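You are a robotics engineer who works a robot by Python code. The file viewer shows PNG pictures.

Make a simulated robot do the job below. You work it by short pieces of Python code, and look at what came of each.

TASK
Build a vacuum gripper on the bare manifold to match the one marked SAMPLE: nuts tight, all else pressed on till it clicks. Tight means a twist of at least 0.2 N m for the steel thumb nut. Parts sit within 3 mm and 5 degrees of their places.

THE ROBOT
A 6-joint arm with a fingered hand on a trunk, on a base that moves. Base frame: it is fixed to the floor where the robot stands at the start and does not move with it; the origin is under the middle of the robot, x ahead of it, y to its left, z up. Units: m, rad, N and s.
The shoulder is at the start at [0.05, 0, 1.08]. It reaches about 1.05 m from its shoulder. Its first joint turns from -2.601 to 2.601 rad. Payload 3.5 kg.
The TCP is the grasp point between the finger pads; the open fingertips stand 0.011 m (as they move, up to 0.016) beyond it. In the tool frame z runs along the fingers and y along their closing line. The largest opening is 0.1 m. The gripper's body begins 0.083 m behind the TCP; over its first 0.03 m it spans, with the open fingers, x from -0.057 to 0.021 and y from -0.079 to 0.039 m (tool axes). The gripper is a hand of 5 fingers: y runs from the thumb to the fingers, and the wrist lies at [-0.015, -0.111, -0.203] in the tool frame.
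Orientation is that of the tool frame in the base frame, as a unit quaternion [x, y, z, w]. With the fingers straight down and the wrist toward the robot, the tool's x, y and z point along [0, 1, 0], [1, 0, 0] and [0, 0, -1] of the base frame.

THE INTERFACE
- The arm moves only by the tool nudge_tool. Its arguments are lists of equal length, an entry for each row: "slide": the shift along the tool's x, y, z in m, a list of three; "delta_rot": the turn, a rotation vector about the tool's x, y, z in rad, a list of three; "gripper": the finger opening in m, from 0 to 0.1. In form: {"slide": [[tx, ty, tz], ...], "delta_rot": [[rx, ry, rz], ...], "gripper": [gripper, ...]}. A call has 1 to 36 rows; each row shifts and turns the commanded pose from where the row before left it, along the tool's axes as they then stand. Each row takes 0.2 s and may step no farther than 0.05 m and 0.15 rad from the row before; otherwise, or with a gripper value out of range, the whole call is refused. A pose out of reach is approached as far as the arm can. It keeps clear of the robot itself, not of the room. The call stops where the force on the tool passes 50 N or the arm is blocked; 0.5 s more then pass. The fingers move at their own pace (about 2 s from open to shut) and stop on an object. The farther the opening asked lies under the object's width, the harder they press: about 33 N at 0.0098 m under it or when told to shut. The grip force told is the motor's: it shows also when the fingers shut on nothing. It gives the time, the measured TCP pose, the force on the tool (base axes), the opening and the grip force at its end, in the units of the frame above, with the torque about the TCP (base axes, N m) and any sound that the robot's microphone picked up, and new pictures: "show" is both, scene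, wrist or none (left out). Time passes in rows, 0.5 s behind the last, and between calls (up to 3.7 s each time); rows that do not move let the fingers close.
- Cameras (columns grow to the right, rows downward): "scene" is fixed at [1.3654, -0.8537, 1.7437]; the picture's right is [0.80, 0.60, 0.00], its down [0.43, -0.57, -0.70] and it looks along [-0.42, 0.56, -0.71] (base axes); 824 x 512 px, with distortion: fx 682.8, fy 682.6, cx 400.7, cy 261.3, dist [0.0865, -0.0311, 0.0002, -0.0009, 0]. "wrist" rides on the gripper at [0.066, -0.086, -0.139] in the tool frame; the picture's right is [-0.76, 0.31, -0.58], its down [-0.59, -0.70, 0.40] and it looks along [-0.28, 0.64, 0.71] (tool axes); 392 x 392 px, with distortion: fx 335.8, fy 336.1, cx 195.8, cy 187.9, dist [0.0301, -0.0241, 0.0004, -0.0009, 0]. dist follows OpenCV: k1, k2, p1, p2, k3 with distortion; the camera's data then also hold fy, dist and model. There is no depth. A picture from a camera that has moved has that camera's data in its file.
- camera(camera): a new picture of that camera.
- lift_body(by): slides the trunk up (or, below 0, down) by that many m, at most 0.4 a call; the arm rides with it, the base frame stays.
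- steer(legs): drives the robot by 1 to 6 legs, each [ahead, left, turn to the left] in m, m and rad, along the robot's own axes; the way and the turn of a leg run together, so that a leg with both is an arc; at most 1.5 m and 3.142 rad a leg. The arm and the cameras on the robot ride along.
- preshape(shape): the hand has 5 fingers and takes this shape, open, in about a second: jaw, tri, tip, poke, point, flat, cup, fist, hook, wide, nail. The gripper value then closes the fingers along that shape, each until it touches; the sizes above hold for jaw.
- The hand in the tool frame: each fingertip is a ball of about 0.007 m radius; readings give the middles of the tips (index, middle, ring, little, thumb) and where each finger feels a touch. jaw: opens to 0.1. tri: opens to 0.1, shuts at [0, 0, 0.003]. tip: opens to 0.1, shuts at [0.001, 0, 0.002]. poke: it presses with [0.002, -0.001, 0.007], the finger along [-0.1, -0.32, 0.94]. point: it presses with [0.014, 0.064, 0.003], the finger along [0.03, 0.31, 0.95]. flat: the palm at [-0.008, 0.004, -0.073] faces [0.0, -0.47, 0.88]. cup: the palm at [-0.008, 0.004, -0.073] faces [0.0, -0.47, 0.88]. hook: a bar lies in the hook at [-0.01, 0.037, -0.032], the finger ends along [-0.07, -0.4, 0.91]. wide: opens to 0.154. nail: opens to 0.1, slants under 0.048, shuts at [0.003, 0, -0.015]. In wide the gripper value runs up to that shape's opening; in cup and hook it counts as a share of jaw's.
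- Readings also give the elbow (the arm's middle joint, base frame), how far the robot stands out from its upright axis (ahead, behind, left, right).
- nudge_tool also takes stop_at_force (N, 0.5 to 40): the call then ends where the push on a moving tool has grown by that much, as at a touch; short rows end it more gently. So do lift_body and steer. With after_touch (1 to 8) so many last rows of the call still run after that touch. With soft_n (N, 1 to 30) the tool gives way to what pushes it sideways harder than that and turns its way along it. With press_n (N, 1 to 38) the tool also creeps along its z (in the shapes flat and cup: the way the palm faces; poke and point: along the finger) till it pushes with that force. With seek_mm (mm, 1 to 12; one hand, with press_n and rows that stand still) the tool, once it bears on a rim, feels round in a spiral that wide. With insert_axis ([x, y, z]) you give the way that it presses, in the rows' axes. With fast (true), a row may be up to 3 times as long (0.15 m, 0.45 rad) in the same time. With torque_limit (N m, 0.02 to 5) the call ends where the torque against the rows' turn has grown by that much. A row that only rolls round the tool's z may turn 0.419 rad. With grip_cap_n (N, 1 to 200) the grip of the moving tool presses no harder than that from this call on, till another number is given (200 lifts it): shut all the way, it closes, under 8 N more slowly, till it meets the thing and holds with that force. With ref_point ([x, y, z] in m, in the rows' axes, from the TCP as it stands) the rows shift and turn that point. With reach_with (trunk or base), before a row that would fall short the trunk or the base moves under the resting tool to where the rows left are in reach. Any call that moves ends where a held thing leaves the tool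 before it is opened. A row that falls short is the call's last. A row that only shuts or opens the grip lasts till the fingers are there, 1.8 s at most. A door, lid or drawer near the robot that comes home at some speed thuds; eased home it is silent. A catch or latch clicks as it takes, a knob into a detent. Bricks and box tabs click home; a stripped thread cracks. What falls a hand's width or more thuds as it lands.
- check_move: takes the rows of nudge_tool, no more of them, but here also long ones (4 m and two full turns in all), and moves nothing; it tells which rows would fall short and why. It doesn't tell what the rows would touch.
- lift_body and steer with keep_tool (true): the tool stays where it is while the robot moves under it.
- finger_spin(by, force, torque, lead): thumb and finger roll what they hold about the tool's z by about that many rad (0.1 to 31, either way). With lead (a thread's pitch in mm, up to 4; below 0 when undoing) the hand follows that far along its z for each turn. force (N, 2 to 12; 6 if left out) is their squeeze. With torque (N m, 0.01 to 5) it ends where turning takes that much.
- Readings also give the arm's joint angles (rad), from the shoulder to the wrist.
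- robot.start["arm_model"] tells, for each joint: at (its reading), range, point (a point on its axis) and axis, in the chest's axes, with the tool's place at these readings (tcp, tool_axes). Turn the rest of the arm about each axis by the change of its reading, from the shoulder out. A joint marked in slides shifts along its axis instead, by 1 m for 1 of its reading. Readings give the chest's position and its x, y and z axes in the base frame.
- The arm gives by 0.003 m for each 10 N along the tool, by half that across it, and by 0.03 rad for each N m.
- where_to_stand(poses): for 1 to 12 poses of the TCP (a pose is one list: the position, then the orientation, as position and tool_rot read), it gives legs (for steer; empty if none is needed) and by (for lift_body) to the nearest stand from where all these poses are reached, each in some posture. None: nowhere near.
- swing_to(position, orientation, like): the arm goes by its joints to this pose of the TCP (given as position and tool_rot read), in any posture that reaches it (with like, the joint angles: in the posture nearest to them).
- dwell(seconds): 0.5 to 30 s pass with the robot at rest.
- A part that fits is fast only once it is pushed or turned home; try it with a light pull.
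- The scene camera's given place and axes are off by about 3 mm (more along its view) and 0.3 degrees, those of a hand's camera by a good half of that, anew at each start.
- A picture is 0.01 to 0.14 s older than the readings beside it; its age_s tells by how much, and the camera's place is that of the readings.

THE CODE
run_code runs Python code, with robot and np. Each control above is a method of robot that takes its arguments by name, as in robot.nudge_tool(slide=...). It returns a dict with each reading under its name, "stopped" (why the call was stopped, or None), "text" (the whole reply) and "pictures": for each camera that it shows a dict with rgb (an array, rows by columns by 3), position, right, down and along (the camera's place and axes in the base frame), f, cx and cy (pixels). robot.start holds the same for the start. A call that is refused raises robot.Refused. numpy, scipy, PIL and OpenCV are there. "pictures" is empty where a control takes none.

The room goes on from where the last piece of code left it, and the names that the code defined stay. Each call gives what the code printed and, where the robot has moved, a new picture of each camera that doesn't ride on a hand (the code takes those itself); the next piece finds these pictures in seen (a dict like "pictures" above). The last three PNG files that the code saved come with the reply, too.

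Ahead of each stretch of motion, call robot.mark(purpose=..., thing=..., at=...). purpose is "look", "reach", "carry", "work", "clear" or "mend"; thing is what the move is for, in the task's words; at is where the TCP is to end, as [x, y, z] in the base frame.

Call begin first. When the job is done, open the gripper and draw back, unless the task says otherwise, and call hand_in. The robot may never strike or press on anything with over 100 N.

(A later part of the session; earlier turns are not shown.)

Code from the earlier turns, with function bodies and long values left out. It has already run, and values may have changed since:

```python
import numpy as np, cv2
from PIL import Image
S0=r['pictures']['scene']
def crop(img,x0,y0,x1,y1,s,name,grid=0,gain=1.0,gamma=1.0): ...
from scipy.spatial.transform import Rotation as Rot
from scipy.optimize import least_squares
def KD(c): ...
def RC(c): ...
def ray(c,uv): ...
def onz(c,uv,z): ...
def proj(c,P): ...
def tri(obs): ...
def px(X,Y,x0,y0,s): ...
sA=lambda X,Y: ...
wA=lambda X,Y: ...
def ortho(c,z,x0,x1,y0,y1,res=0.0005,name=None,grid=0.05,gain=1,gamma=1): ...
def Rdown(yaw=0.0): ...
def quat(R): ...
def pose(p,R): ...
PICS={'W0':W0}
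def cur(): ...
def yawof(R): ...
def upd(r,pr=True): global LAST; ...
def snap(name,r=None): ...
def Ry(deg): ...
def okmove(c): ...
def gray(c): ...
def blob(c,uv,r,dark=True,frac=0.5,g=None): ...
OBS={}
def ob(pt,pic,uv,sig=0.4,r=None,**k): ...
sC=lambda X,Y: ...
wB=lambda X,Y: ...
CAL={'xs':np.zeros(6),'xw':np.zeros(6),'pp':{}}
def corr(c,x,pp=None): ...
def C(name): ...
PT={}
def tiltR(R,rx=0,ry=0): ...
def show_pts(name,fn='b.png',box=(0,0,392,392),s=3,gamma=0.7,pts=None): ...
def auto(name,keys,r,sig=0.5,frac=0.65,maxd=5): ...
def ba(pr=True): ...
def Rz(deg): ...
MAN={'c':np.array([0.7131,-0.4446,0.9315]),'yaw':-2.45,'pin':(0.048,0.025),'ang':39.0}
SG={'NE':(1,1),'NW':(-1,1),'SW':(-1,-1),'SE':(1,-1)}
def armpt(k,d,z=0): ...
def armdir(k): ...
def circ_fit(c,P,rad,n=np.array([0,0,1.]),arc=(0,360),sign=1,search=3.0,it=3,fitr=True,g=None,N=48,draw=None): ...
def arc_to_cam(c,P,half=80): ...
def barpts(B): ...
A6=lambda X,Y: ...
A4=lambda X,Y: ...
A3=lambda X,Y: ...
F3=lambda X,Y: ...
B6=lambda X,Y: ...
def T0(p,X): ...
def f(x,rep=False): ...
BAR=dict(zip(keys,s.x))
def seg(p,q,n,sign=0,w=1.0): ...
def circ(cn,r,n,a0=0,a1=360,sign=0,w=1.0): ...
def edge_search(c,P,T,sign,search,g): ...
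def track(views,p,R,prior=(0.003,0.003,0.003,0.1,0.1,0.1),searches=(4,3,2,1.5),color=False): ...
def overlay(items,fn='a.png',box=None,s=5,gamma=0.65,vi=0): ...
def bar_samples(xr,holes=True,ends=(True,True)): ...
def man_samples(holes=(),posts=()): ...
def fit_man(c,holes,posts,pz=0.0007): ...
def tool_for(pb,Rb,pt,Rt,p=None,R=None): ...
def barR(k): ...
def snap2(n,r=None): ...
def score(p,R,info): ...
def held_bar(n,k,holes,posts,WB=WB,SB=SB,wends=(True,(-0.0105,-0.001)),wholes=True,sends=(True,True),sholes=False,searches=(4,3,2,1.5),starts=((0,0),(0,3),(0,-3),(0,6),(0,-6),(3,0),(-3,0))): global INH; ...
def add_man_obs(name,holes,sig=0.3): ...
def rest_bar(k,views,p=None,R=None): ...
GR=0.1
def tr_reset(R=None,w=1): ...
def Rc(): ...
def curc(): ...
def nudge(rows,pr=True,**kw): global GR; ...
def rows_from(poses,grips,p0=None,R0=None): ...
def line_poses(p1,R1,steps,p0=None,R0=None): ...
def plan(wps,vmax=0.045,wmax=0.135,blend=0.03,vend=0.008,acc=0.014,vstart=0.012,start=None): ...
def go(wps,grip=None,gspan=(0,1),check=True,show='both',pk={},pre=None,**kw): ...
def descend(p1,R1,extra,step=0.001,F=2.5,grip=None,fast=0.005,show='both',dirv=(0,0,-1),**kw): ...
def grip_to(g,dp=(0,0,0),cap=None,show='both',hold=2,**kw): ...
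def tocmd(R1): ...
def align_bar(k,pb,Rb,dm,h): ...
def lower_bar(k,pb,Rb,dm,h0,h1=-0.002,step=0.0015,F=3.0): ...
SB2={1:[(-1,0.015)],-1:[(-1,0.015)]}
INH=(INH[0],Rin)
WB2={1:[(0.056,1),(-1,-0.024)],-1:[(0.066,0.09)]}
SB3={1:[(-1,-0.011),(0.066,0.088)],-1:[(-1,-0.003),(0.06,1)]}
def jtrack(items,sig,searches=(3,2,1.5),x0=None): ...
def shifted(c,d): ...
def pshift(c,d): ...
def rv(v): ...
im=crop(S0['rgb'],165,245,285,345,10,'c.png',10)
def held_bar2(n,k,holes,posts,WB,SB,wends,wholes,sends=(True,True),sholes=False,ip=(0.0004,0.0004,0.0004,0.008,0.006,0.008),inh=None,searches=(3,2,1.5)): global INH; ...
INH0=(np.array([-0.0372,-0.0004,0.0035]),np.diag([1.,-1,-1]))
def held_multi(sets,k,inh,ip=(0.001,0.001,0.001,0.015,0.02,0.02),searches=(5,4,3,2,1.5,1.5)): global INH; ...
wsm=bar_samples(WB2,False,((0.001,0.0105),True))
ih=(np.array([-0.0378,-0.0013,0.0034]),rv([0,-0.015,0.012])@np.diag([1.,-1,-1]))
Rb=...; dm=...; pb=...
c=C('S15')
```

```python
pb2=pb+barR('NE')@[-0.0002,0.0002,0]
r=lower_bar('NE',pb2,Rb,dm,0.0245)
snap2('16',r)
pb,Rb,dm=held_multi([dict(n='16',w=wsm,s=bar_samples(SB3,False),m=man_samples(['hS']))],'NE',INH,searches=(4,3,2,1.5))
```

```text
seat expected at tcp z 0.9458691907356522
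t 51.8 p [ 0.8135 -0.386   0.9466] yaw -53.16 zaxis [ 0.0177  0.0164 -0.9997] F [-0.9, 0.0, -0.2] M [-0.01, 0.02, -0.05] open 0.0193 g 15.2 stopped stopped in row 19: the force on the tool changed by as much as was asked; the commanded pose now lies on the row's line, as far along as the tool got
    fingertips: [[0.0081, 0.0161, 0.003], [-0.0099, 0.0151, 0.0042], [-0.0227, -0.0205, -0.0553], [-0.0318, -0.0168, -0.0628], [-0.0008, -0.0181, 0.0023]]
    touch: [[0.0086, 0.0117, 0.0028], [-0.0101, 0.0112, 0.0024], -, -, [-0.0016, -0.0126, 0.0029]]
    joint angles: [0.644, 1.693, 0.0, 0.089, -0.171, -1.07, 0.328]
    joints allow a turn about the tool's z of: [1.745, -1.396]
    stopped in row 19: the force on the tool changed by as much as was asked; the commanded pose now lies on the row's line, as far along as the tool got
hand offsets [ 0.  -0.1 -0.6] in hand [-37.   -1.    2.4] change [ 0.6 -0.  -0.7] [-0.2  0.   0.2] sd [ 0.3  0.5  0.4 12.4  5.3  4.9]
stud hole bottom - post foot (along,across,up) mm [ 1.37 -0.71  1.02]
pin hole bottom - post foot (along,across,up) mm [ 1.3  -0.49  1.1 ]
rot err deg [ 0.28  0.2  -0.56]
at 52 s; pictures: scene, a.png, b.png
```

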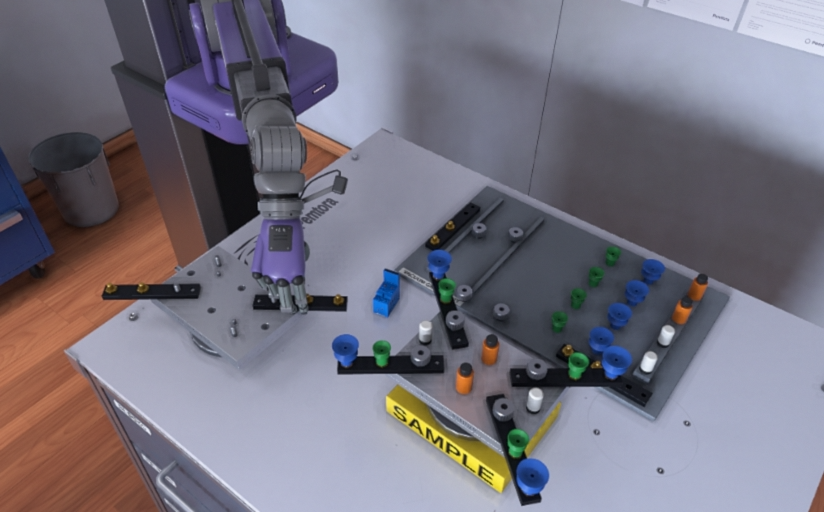

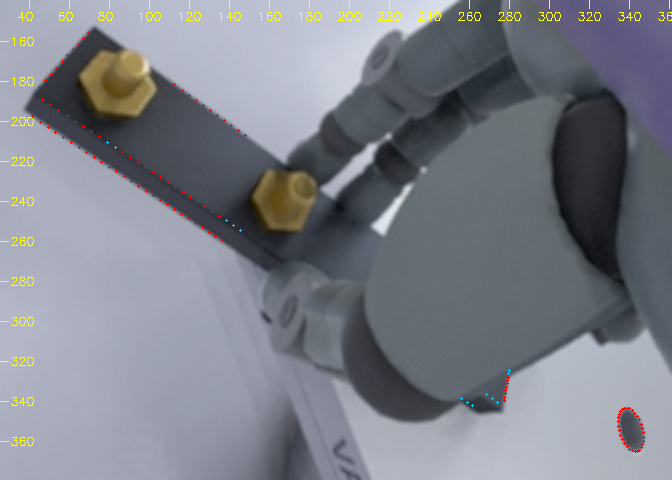

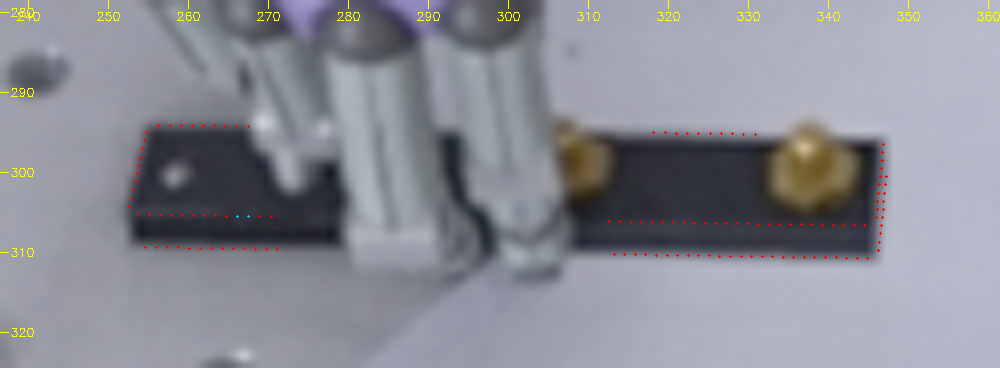

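```python
c=C('S0'); b1s=onz(c,OBS['b1s']['S0'][:2],0.8884); b1p=onz(c,OBS['b1p']['S0'][:2],0.8884); print(b1s,b1p,PT['b1g'],PT['b1b'])
v=PT['b1b']-b1p; a1=np.degrees(np.arctan2(v[1],v[0])); print(a1)
pg=b1s+Rz(a1)@[0.046,0,0]; pg[2]=0.8915; Rg=Ry(a1+90)
p,R=curc()
wps=[(p+[0,0,0.045],R),((0.845,-0.24,1.02),Ry(-30)),(pg+[-0.004,-0.015,0.085],Rg),(pg+[-0.004,0,0.03],Rg)]
go(wps+[(pg+[-0.006,0,0],Rg)],check='only')
robot.mark(purpose='clear',thing='bar',at=list(p+[0,0,0.045]))
r=grip_to(0.037,hold=0,show='none')
robot.mark(purpose='reach',thing='bar',at=list(pg))
r=go(wps,pk=dict(vstart=0.008))
snap2('17',r); show_pts('W17','a.png')
ortho(C('W17'),0.8885,0.85,0.95,-0.09,0.04,0.0001,'b.png',grid=0.01,gamma=0.6);
```

```text
[ 0.8773 -0.0026  0.8884] [0.8776 0.0204 0.8884] [ 0.8764 -0.0541  0.8998] [ 0.8757 -0.1023  0.9003]
-90.86354818518379
14 every row is in reach
fingertips at the last pose, as now bent (base frame): [[0.888, -0.042, 0.887], [0.887, -0.06, 0.886], [0.851, -0.072, 0.945], [0.854, -0.081, 0.953], [0.854, -0.05, 0.887]]
t 53.5 p [ 0.8134 -0.3854  0.9457] yaw -53.16 zaxis [ 0.0177  0.0164 -0.9997] F [-0.1, -0.6, 1.0] M [0.0, -0.03, -0.01] open 0.038 g 0.1 stopped None
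    mean force: [0.02, -0.12, -0.1]
    fingertips: [[0.0084, 0.0252, 0.0039], [-0.0087, 0.0248, 0.0042], [-0.0237, -0.0172, -0.0417], [-0.0327, -0.0162, -0.0499], [0.0006, -0.0268, 0.0039]]
    joint angles: [0.642, 1.693, 0.0, 0.089, -0.171, -1.07, 0.328]
    joints allow a turn about the tool's z of: [1.745, -1.396]
t 56.8 p [ 0.8728 -0.0496  0.9217] yaw -0.97 zaxis [ 0.007  -0.0043 -1.    ] F [0.6, 0.1, 0.7] M [-0.03, 0.01, 0.01] open 0.0381 g 0.1 stopped None
    fingertips: [[0.0084, 0.0252, 0.0039], [-0.0087, 0.0248, 0.0042], [-0.0246, -0.0164, -0.0413], [-0.0333, -0.0155, -0.0485], [0.0006, -0.0268, 0.0039]]
    joint angles: [0.19, 1.66, 0.0, 0.012, 0.12, -1.018, -0.204]
    joints allow a turn about the tool's z of: [2.094, -1.047]
at 57 s; pictures: scene, a.png, b.png
```

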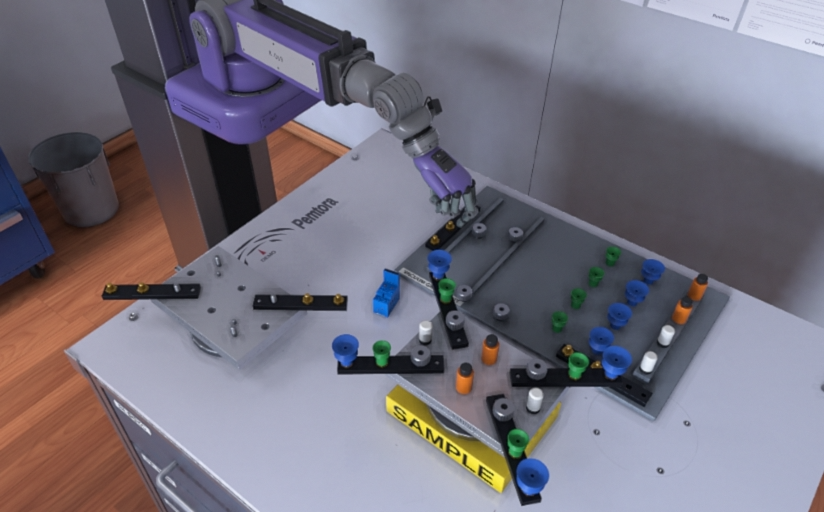

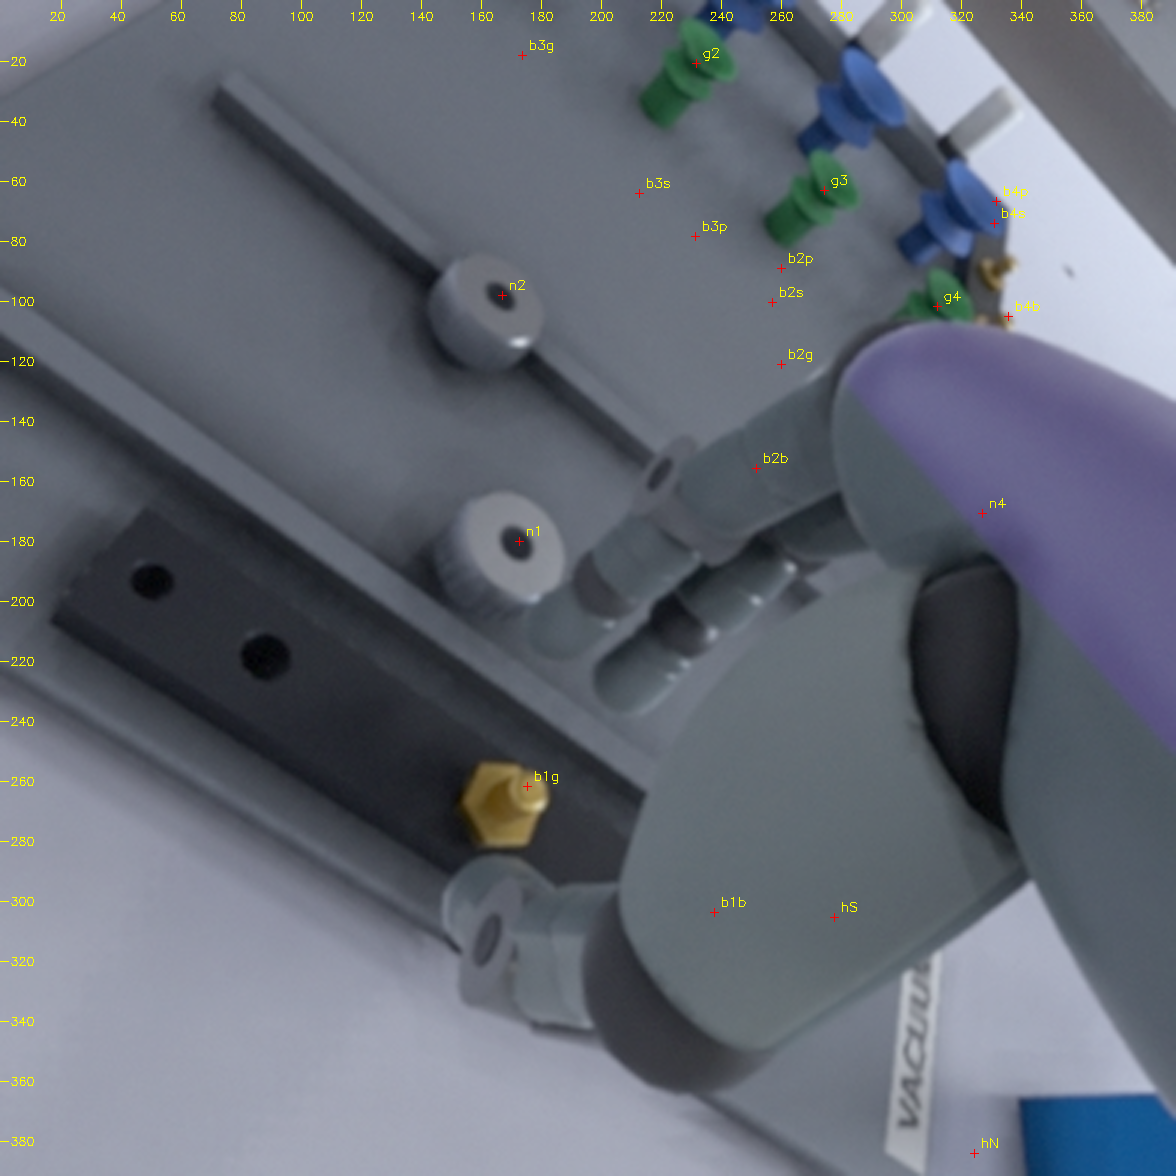

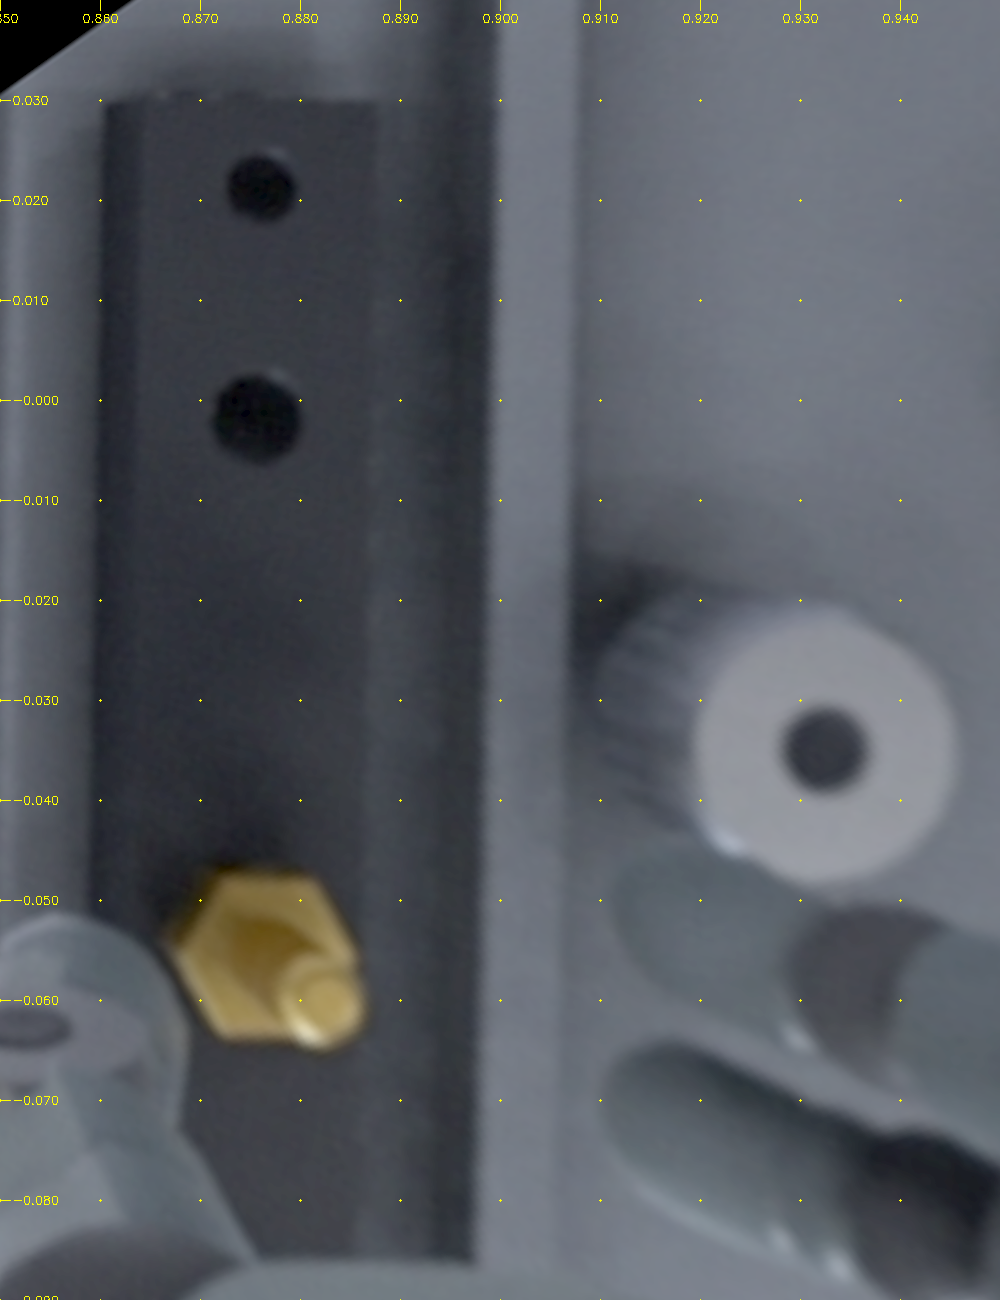

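```python
auto('W17',['n1','n2'],0.0065)
ob('b1p','W17',(50.5,193),0.5,11,frac=0.6); ob('b1s','W17',(88,218.5),0.5,12.5,frac=0.6); ob('b1g','W17',(175.5,263),0.7)
ba(['b1p','b1s','n1','n2','n4']); print(CAL['pp']['W17']*1000)
p,R=curc()
r=descend([0.8715,-0.0488,0.8965],Ry(-0.9),0.007,grip=0.029,fast=0.004,F=3)
snap2('18',r); show_pts('W18','a.png',box=(60,120,280,340),s=5,gamma=0.6)
```

```text
n1 [171.7 180.7] [-0.8  0.9]
n2 [166.3  98.4] [-0.8  0.3]
n1 [ 0.9242 -0.032   0.899 ] [0.7 0.6 1.1]
n2 [ 0.9834 -0.0016  0.8992] [0.7 0.6 1.1]
n4 [ 1.0584 -0.176   0.8992] [0.6 0.6 1. ]
b1p [0.8771 0.0209 0.8878] [0.7 0.8 1.2]
b1s [ 0.8766 -0.0022  0.8877] [0.7 0.7 1.2]
xs [ 0.6 -0.5  2.6  1.9  1.8  2.3] xw [-0.4  1.2  2.5 -0.4  0.4  1.4] sd [0.8 0.8 0.9 1.6 1.7 1.9] cost 15.2
W6 [-0.7  0.  -0.4  0.   0.1  0.1]
W7 [ 0.   0.1 -0.5 -0.   0.1  0. ]
W8 [-0.2  0.2 -0.3  0.   0.1  0.1]
W9 [ 0.6 -0.9  1.1  0.  -0.2 -0.2]
[ 0.5019 -0.0744  0.1066  0.015  -0.0254 -0.1644]
t 60.0 p [ 0.8719 -0.0492  0.8918] yaw -0.97 zaxis [ 0.007  -0.0043 -1.    ] F [-2.2, 0.7, 0.5] M [0.05, -0.01, -0.01] open 0.0286 g 0.0 stopped stopped in row 13: the force on the tool changed by as much as was asked; the commanded pose now lies on the row's line, as far along as the tool got
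    fingertips: [[0.0088, 0.0207, 0.0041], [-0.0094, 0.0199, 0.0032], [-0.0236, -0.0169, -0.0413], [-0.0333, -0.0155, -0.0474], [-0.0002, -0.0229, 0.0028]]
    touch: [[0.0047, 0.0276, 0.0044], [-0.0091, 0.0279, 0.0037], -, -, -]
    joint angles: [0.187, 1.6, 0.0, 0.009, 0.124, -0.96, -0.209]
    joints allow a turn about the tool's z of: [2.269, -2.094]
    stopped in row 13: the force on the tool changed by as much as was asked; the commanded pose now lies on the row's line, as far along as the tool got
at 60 s; pictures: scene, a.png
```

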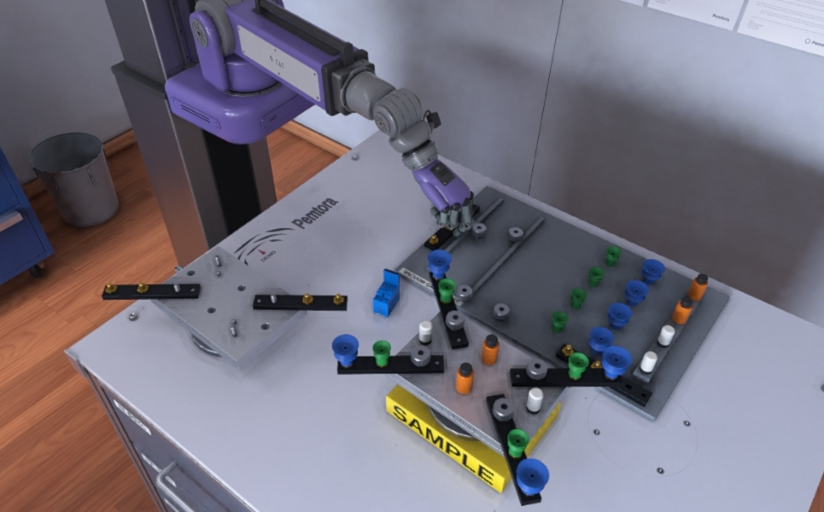

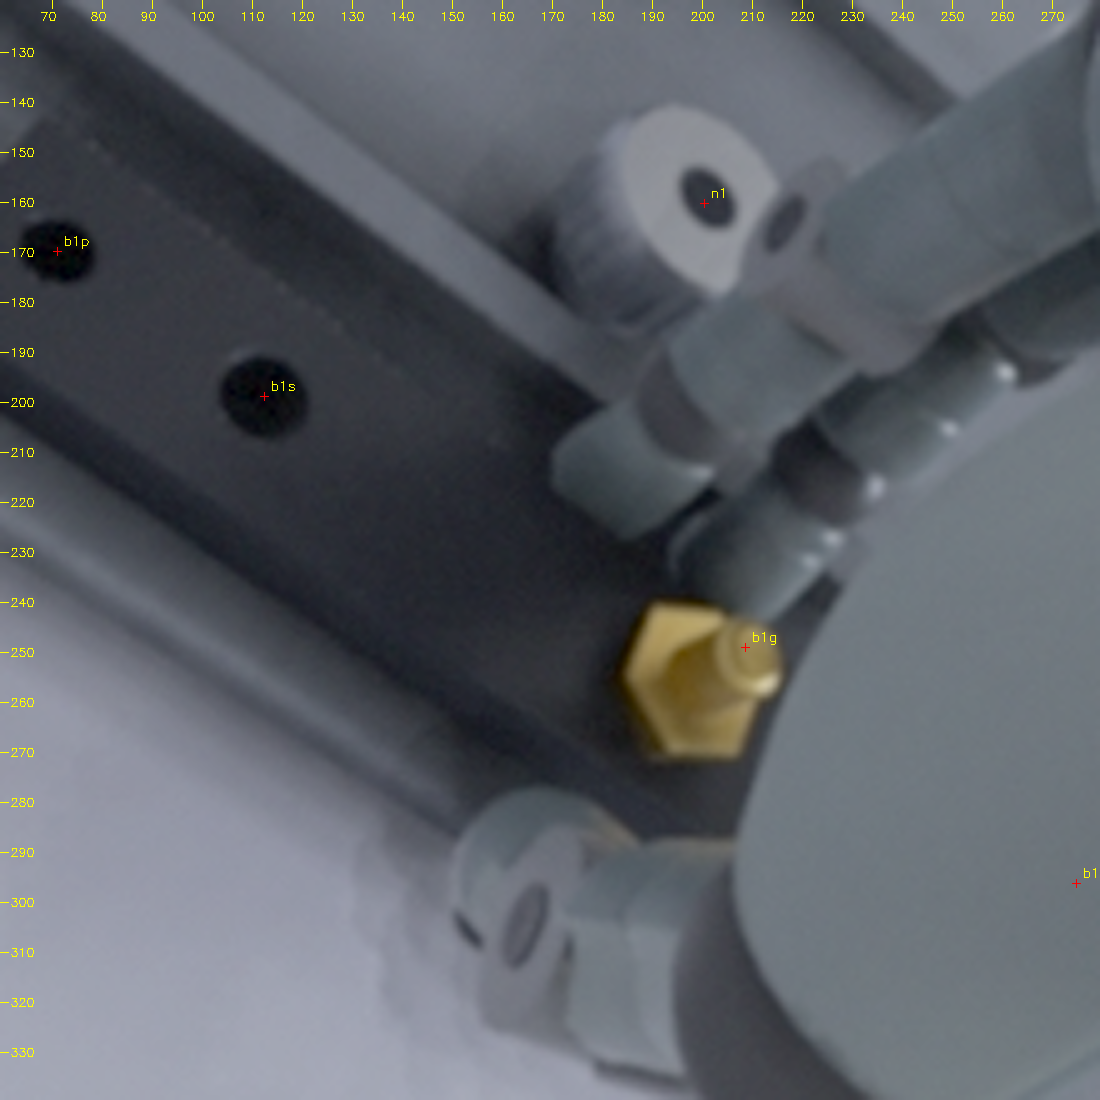

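```python
r=grip_to(0.0,(-0.0003,0,-0.0012),cap=15,hold=4)
snap2('19',r); show_pts('W19','a.png',box=(40,120,300,380),s=4,gamma=0.6)
```

```text
t 61.8 p [ 0.8718 -0.048   0.8917] yaw -0.81 zaxis [ 0.0084 -0.0057 -0.9999] F [1.8, 0.0, 3.9] M [-0.07, -0.08, 0.0] open 0.0188 g 14.6 stopped None
    mean force: [1.02, -0.15, 3.6]
    fingertips: [[0.0085, 0.0167, 0.0048], [-0.0091, 0.0166, 0.004], [-0.0222, -0.0195, -0.05], [-0.0308, -0.0181, -0.0577], [0.0011, -0.0167, 0.003]]
    touch: [[0.0079, 0.0115, 0.0038], [-0.01, 0.0124, 0.0059], -, -, [0.0001, -0.0124, 0.0028]]
    joint angles: [0.185, 1.599, 0.0, 0.009, 0.122, -0.955, -0.209]
    joints allow a turn about the tool's z of: [2.269, -2.094]
at 62 s; pictures: scene, a.png
```

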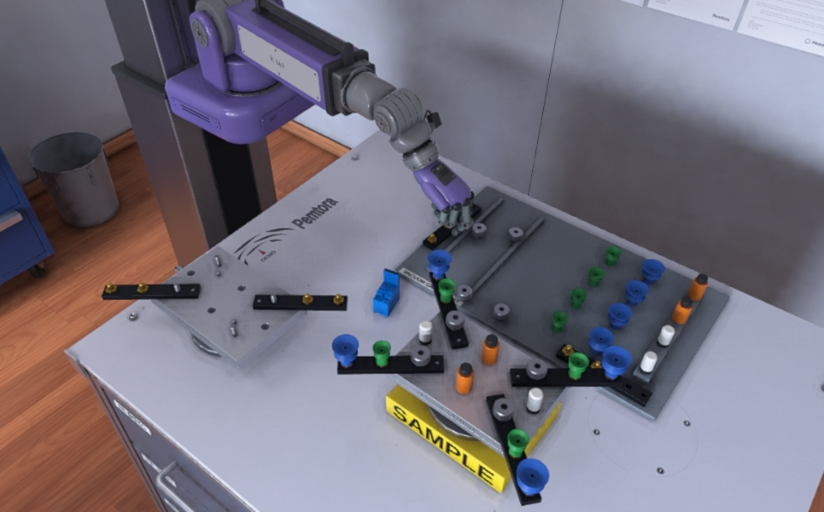

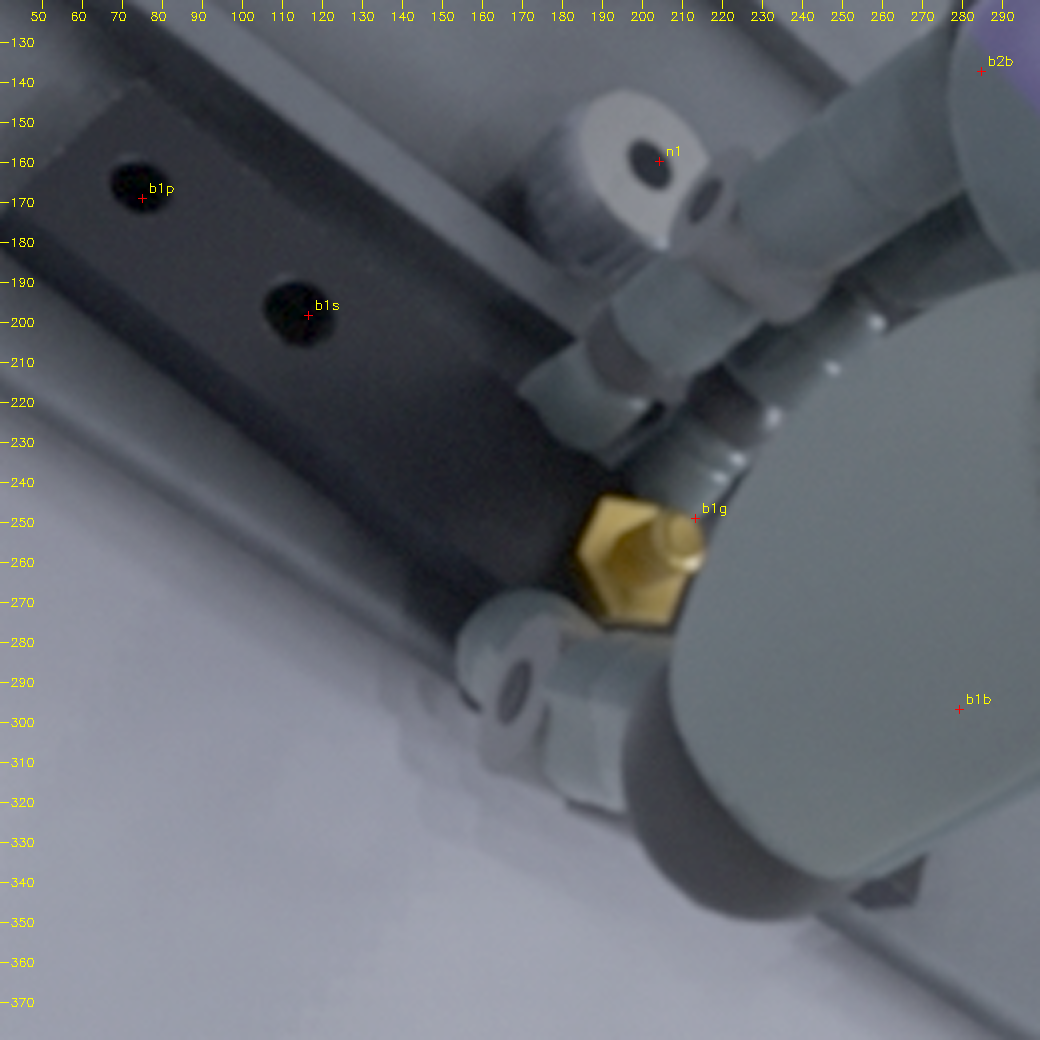

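```python
WB4={1:[(-1,0.028)],-1:[(-1,0.028),(0.104,1)]}
wsm4=bar_samples(WB4,True,(True,(-0.0105,-0.001)))
p,R=cur(); c=C(PICS['W19']); best=None
for rz in(0,2,4):
    o=track([(c,wsm4)],p+R@[0.0455,0.002,0.0040],R@rv([0,0,np.radians(rz)])@np.diag([-1.,1,-1]),prior=(0.002,0.002,0.0002,0.01,0.005,0.05))
    if best is None or score(*o)>score(*best): best=o
pb,Rb,ib=best; INH=(R.T@(pb-p),R.T@Rb); print(INH,ib['rms']); overlay([best],'c.png')
R1=barR('SE')@INH[1].T; p1=armpt('SE',0.0228,0.0216+0.007+BAR['t'])-R1@INH[0]; print(p1,yawof(R1),R1[:,2])
p,R=curc()
wps=[(p+[0,0,0.06],R),((0.85,-0.2,1.02),Ry(12)),((0.82,-0.42,1.02),Ry(40)),(p1+[0,0.01,0.025],R1),(p1,R1)]
robot.mark(purpose='carry',thing='bar',at=list(p1-[0,0,0.028]))
r=go(wps,pk=dict(vstart=0.004,vend=0.005,acc=0.012))
snap2('20',r); crop(PICS['S20']['rgb'],170,265,320,400,8,'b.png',10,gamma=0.7); show_pts('W20','a.png')
```

```text
(array([0.047 , 0.0022, 0.0016]), array([[-0.9978, -0.0608, -0.0269],
       [-0.0608,  0.9981, -0.0012],
       [ 0.0269,  0.0004, -0.9996]])) 0.1515770025838611
[ 0.8138 -0.518   0.9732] 51.9418144248969 [ 0.0204 -0.0176 -0.9996]
NOT MOVED: would fall short: row 11, 12, 13, 14, 15, 16 (row 11: the arm would meet the robot's body; short by 0.038 m and 0.087 rad; the last pose is in reach with the trunk moved by 0.05 m; with reach_with the robot looks for a place from which the rows are in reach)
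fingertips at the last pose, as now bent (base frame): [[0.818, -0.5, 0.969], [0.831, -0.512, 0.969], [0.819, -0.547, 1.024], [0.826, -0.551, 1.032], [0.803, -0.532, 0.97]]
Traceback (most recent call last):
  File "code41", line 13, in <module>
    r=go(wps,pk=dict(vstart=0.004,vend=0.005,acc=0.012))
  File "code29", line 53, in go
    if not okmove(c): print('NOT MOVED:',c['text']); raise RuntimeError('check failed')
                                                     ^^^^^^^^^^^^^^^^^^^^^^^^^^^^^^^^^^
RuntimeError: check failed
at 62 s; pictures: scene, c.png
```

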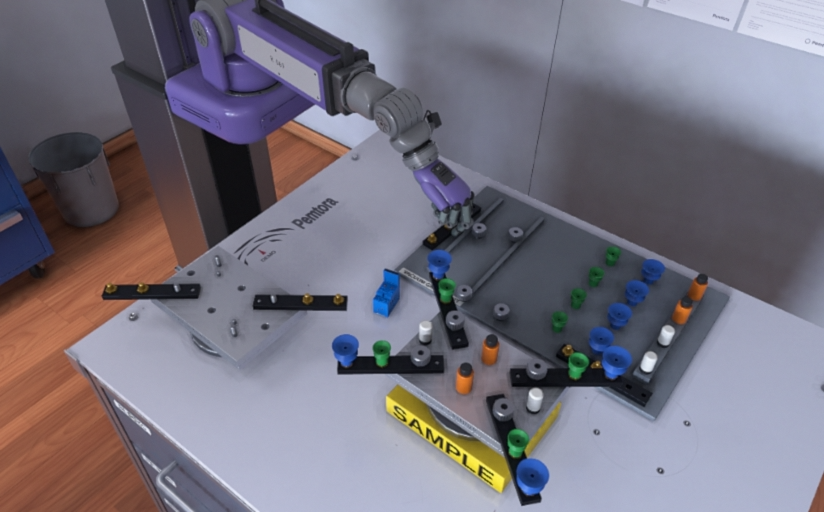

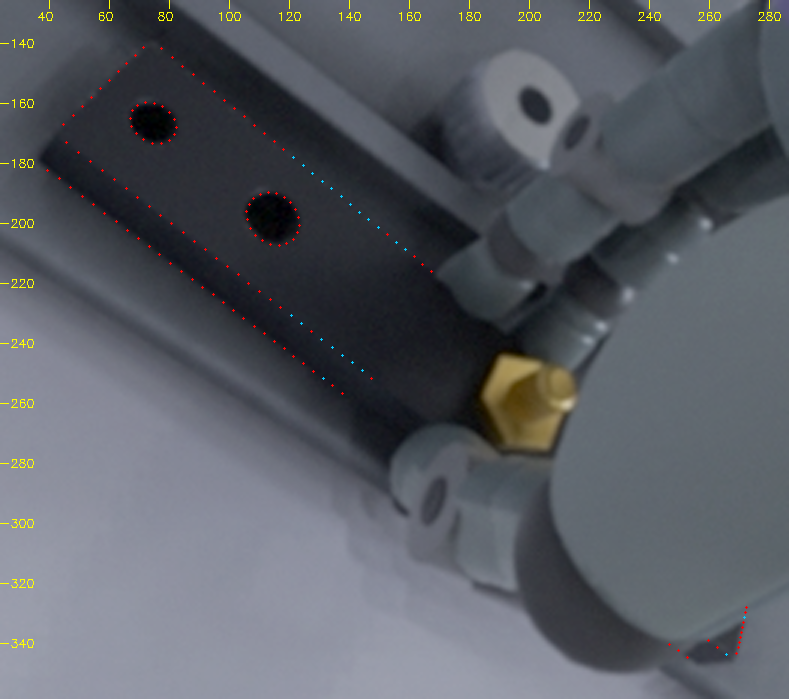

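```python
def chk(poses):
    rows=rows_from(poses,[GR]*len(poses)); c=robot.check_move(**rows); return okmove(c),c['text'].split('\n')[0][:230]
p,R=curc()
for dz in(0,0.03,0.05,0.08,0.11,0.135):
    w2=[((0.85,-0.2,1.0-dz),Ry(12)),((0.82,-0.42,1.0-dz),Ry(40)),(p1+[0,0.01,0.02-dz],R1),(p1-[0,0,dz],R1),(p1-[0,0,dz+0.03],R1)]
    print(dz,chk(w2))
for nm in('W17','W18','W19'):
    c=C(nm if nm in CAL['pp'] else PICS[nm]); ps=onz(c,{'W17':OBS['b1s']['W17'][:2],'W18':(112.4,199),'W19':(114.5,198.2)}[nm],0.8879); pp=onz(c,{'W17':OBS['b1p']['W17'][:2],'W18':(71.5,169.8),'W19':(74.7,166.3)}[nm],0.8879)
    ps,rs,_=circ_fit(c,ps,0.0044,search=2); pp,rp,_=circ_fit(c,pp,0.0034,search=2); v=ps-pp; Rr_=Rz(np.degrees(np.arctan2(v[1],v[0]))); print(nm,'dp',np.linalg.norm(v)*1000,rs*1000,rp*1000)
    g=gray(c).astype(np.float32); a,b,w,t=BAR['a'],BAR['b'],BAR['w']/2,BAR['t']
    for lab,S_,nv in (('top+',seg((-.03,w,0),(0.005,w,0),20),(0,1,0)),('top-',seg((-.03,-w,0),(0.01,-w,0),20),(0,-1,0)),('bot-',seg((-.03,-w,-t),(0.0,-w,-t),20),(0,0,-1)),('end',seg((-a,-.01,0),(-a,.01,0),10),(-1,0,0))):
        P=np.array([x[0] for x in S_])@Rr_.T+ps; T=np.array([x[1] for x in S_])@Rr_.T
        uv,un,ww=edge_search(c,P,T,np.zeros(len(P)),2,g); k=((proj(c,P+Rr_@np.array(nv)*1e-3)-proj(c,P))*un).sum(1)
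        print('  ',lab,'outward mm %.2f'%np.median(((uv-proj(c,P))*un).sum(1)/k),end='')
    print()
print(BAR)
```

```text
Traceback (most recent call last):
  File "code42", line 7, in <module>
    print(dz,chk(w2))
             ~~~^^^^
  File "code42", line 3, in chk
    rows=rows_from(poses,[GR]*len(poses)); c=robot.check_move(**rows); return okmove(c),c['text'].split('\n')[0][:230]
  File "code29", line 24, in rows_from
    sl.append([float(v) for v in R0.T@(p-p0)]); dr.append([float(v) for v in Rot.from_matrix(R0.T@R).as_rotvec()]); p0,R0=p,R
                                       ~^~~
TypeError: unsupported operand type(s) for -: 'tuple' and 'tuple'
at 62 s; pictures: none, as the robot has not moved
```

```python
def chk(poses):
    poses=[(np.array(a,float),b) for a,b in poses]
    rows=rows_from(poses,[GR]*len(poses)); c=robot.check_move(**rows); return okmove(c),c['text'].split('\n')[0][:230]
p,R=curc()
for dz in(0,0.03,0.05,0.08,0.11,0.135):
    w2=[((0.85,-0.2,1.0-dz),Ry(12)),((0.82,-0.42,1.0-dz),Ry(40)),(p1+[0,0.01,0.02-dz],R1),(p1-[0,0,dz],R1),(p1-[0,0,dz+0.03],R1)]
    print(dz,chk(w2))
for nm in('W17','W18','W19'):
    c=C(nm if nm in CAL['pp'] else PICS[nm]); ps=onz(c,{'W17':OBS['b1s']['W17'][:2],'W18':(112.4,199),'W19':(114.5,198.2)}[nm],0.8879); pp=onz(c,{'W17':OBS['b1p']['W17'][:2],'W18':(71.5,169.8),'W19':(74.7,166.3)}[nm],0.8879)
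    ps,rs,_=circ_fit(c,ps,0.0044,search=2); pp,rp,_=circ_fit(c,pp,0.0034,search=2); v=ps-pp; Rr_=Rz(np.degrees(np.arctan2(v[1],v[0]))); print(nm,'dp',np.linalg.norm(v)*1000,rs*1000,rp*1000)
    g=gray(c).astype(np.float32); a,b,w,t=BAR['a'],BAR['b'],BAR['w']/2,BAR['t']
    for lab,S_,nv in (('top+',seg((-.03,w,0),(0.005,w,0),20),(0,1,0)),('top-',seg((-.03,-w,0),(0.01,-w,0),20),(0,-1,0)),('bot-',seg((-.03,-w,-t),(0.0,-w,-t),20),(0,0,-1)),('end',seg((-a,-.01,0),(-a,.01,0),10),(-1,0,0))):
        P=np.array([x[0] for x in S_])@Rr_.T+ps; T=np.array([x[1] for x in S_])@Rr_.T
        uv,un,ww=edge_search(c,P,T,np.zeros(len(P)),2,g); k=((proj(c,P+Rr_@np.array(nv)*1e-3)-proj(c,P))*un).sum(1)
        print('  ',lab,'outward mm %.2f'%np.median(((uv-proj(c,P))*un).sum(1)/k),end='')
    print()
print(BAR)
```

```text
0 (False, "would fall short: row 2, 3, 4, 5 (row 2: the arm would meet the robot's body; short by 0.092 m and 0.209 rad; the last pose is in reach with the trunk moved by 0.05 m; with reach_with the robot looks for a place from which the row")
0.03 (False, "would fall short: row 2, 3, 4, 5 (row 2: the arm would meet the robot's body; short by 0.079 m and 0.175 rad; another posture of the arm reaches the last pose; with reach_with the robot looks for a place from which the rows are in")
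0.05 (False, "would fall short: row 2, 3, 4, 5 (row 2: the arm would meet the robot's body; short by 0.067 m and 0.157 rad; another posture of the arm reaches the last pose; with reach_with the robot looks for a place from which the rows are in")
0.08 (False, "would fall short: row 2, 3, 4 (row 2: the arm would meet the robot's body; short by 0.032 m and 0.07 rad; another posture of the arm reaches the last pose; with reach_with the robot looks for a place from which the rows are in rea")
0.11 (True, 'every row is in reach')
0.135 (True, 'every row is in reach')
W17 dp 23.134583558830936 4.471554306193513 3.432943764675608
   top+ outward mm 0.00   top- outward mm 0.55   bot- outward mm 1.03   end outward mm 0.68
W18 dp 23.218872956305493 4.4257695680984215 3.4035716133906084
   top+ outward mm 0.70   top- outward mm 0.63   bot- outward mm 0.84   end outward mm 0.77
W19 dp 23.1051147793313 4.410270375445376 3.455122980056758
   top+ outward mm 0.30   top- outward mm 0.30   bot- outward mm 0.66   end outward mm 0.39
{'a': np.float64(0.031522992849928426), 'b': np.float64(0.11222003691584653), 'w': np.float64(0.02303846024018455), 't': 0.0097, 'dp': np.float64(0.02286163702583826), 'hb': np.float64(0.013128138685146644), 'xg': np.float64(0.05203905053479093), 'xb': np.float64(0.10084639086237206)}
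at 62 s; pictures: scene
```

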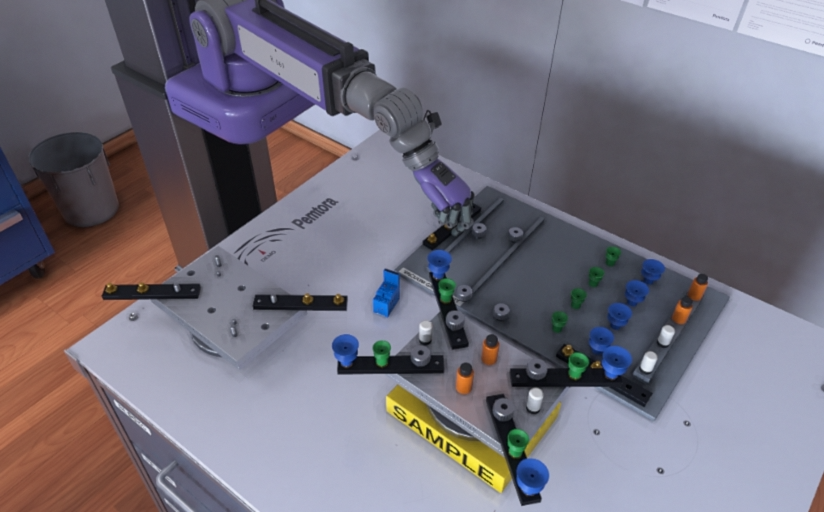

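```python
BAR.update(w=0.0238,a=0.0321,t=0.010,dp=0.0230,b=0.1122)
wsm4=bar_samples(WB4,True,(True,(-0.0105,-0.001)))
p,R=cur(); c=C(PICS['W19'])
pb,Rb,ib=track([(c,wsm4)],p+R@INH[0],R@INH[1],prior=(0.002,0.002,0.002,0.01,0.02,0.05)); INH=(R.T@(pb-p),R.T@Rb); print(INH,ib['rms'])
R1=barR('SE')@INH[1].T; p1=armpt('SE',0.0228,0.0216+0.007+BAR['t'])-R1@INH[0]; print(p1,yawof(R1),R1[:,2])
robot.mark(purpose='carry',thing='bar',at=list(p1-[0,0,0.028]))
r=upd(robot.lift_body(by=0.13)); print(r['chest position'],r['trunk travel left (down, up)'])
wps=[((0.85,-0.2,1.015),Ry(12)),((0.82,-0.42,1.0),Ry(38)),(p1+[0,0.012,0.018],R1),(p1,R1)]
if r['opening']>0.012 and not r['stopped']:
    r=go(wps,pk=dict(vstart=0.012,vend=0.005,acc=0.012))
    snap2('20',r); crop(PICS['S20']['rgb'],170,265,320,400,8,'b.png',10,gamma=0.7); show_pts('W20','a.png')
```

```text
(array([0.0467, 0.0041, 0.0044]), array([[-0.9973, -0.0736, -0.0023],
       [-0.0736,  0.9973, -0.0006],
       [ 0.0024, -0.0004, -1.    ]])) 0.16675999272653483
[ 0.8128 -0.5189  0.9752] 52.67610308664108 [ 0.0015 -0.0019 -1.    ]
t 63.8 p [ 0.8728 -0.0491  1.0192] yaw -0.81 zaxis [ 0.0042 -0.0043 -1.    ] F [0.7, 0.3, -0.6] M [-0.03, 0.01, -0.02] open 0.0184 g 15.2 stopped None
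    fingertips: [[0.0085, 0.0167, 0.0048], [-0.0091, 0.0166, 0.004], [-0.0233, -0.02, -0.0535], [-0.0318, -0.0172, -0.0624], [0.0001, -0.0167, 0.0032]]
    touch: [[0.0088, 0.0119, 0.0034], [-0.0084, 0.0109, 0.0032], -, -, [-0.0001, -0.012, 0.0025]]
    joint angles: [0.187, 1.599, 0.0, 0.009, 0.124, -0.956, -0.209]
[0.2311, 0.0305, 1.2089] [-0.705, 0.005]
t 67.1 p [ 0.8134 -0.5191  0.9764] yaw 52.66 zaxis [ 0.0044 -0.0057 -1.    ] F [0.5, 0.6, -1.3] M [0.02, -0.03, 0.01] open 0.0182 g 14.9 stopped None
    fingertips: [[0.0076, 0.0154, 0.0035], [-0.0091, 0.0166, 0.004], [-0.0228, -0.0197, -0.0547], [-0.0322, -0.0172, -0.0631], [0.0001, -0.0167, 0.0032]]
    touch: [[0.0076, 0.0124, 0.0033], [-0.0088, 0.0114, 0.0046], -, -, [-0.0007, -0.0127, 0.0028]]
    joint angles: [0.934, 1.536, 0.0, 0.321, 0.623, -1.703, -1.822]
    joints allow a turn about the tool's z of: [3.84, 0.0]
at 67 s; pictures: scene, b.png, a.png
```

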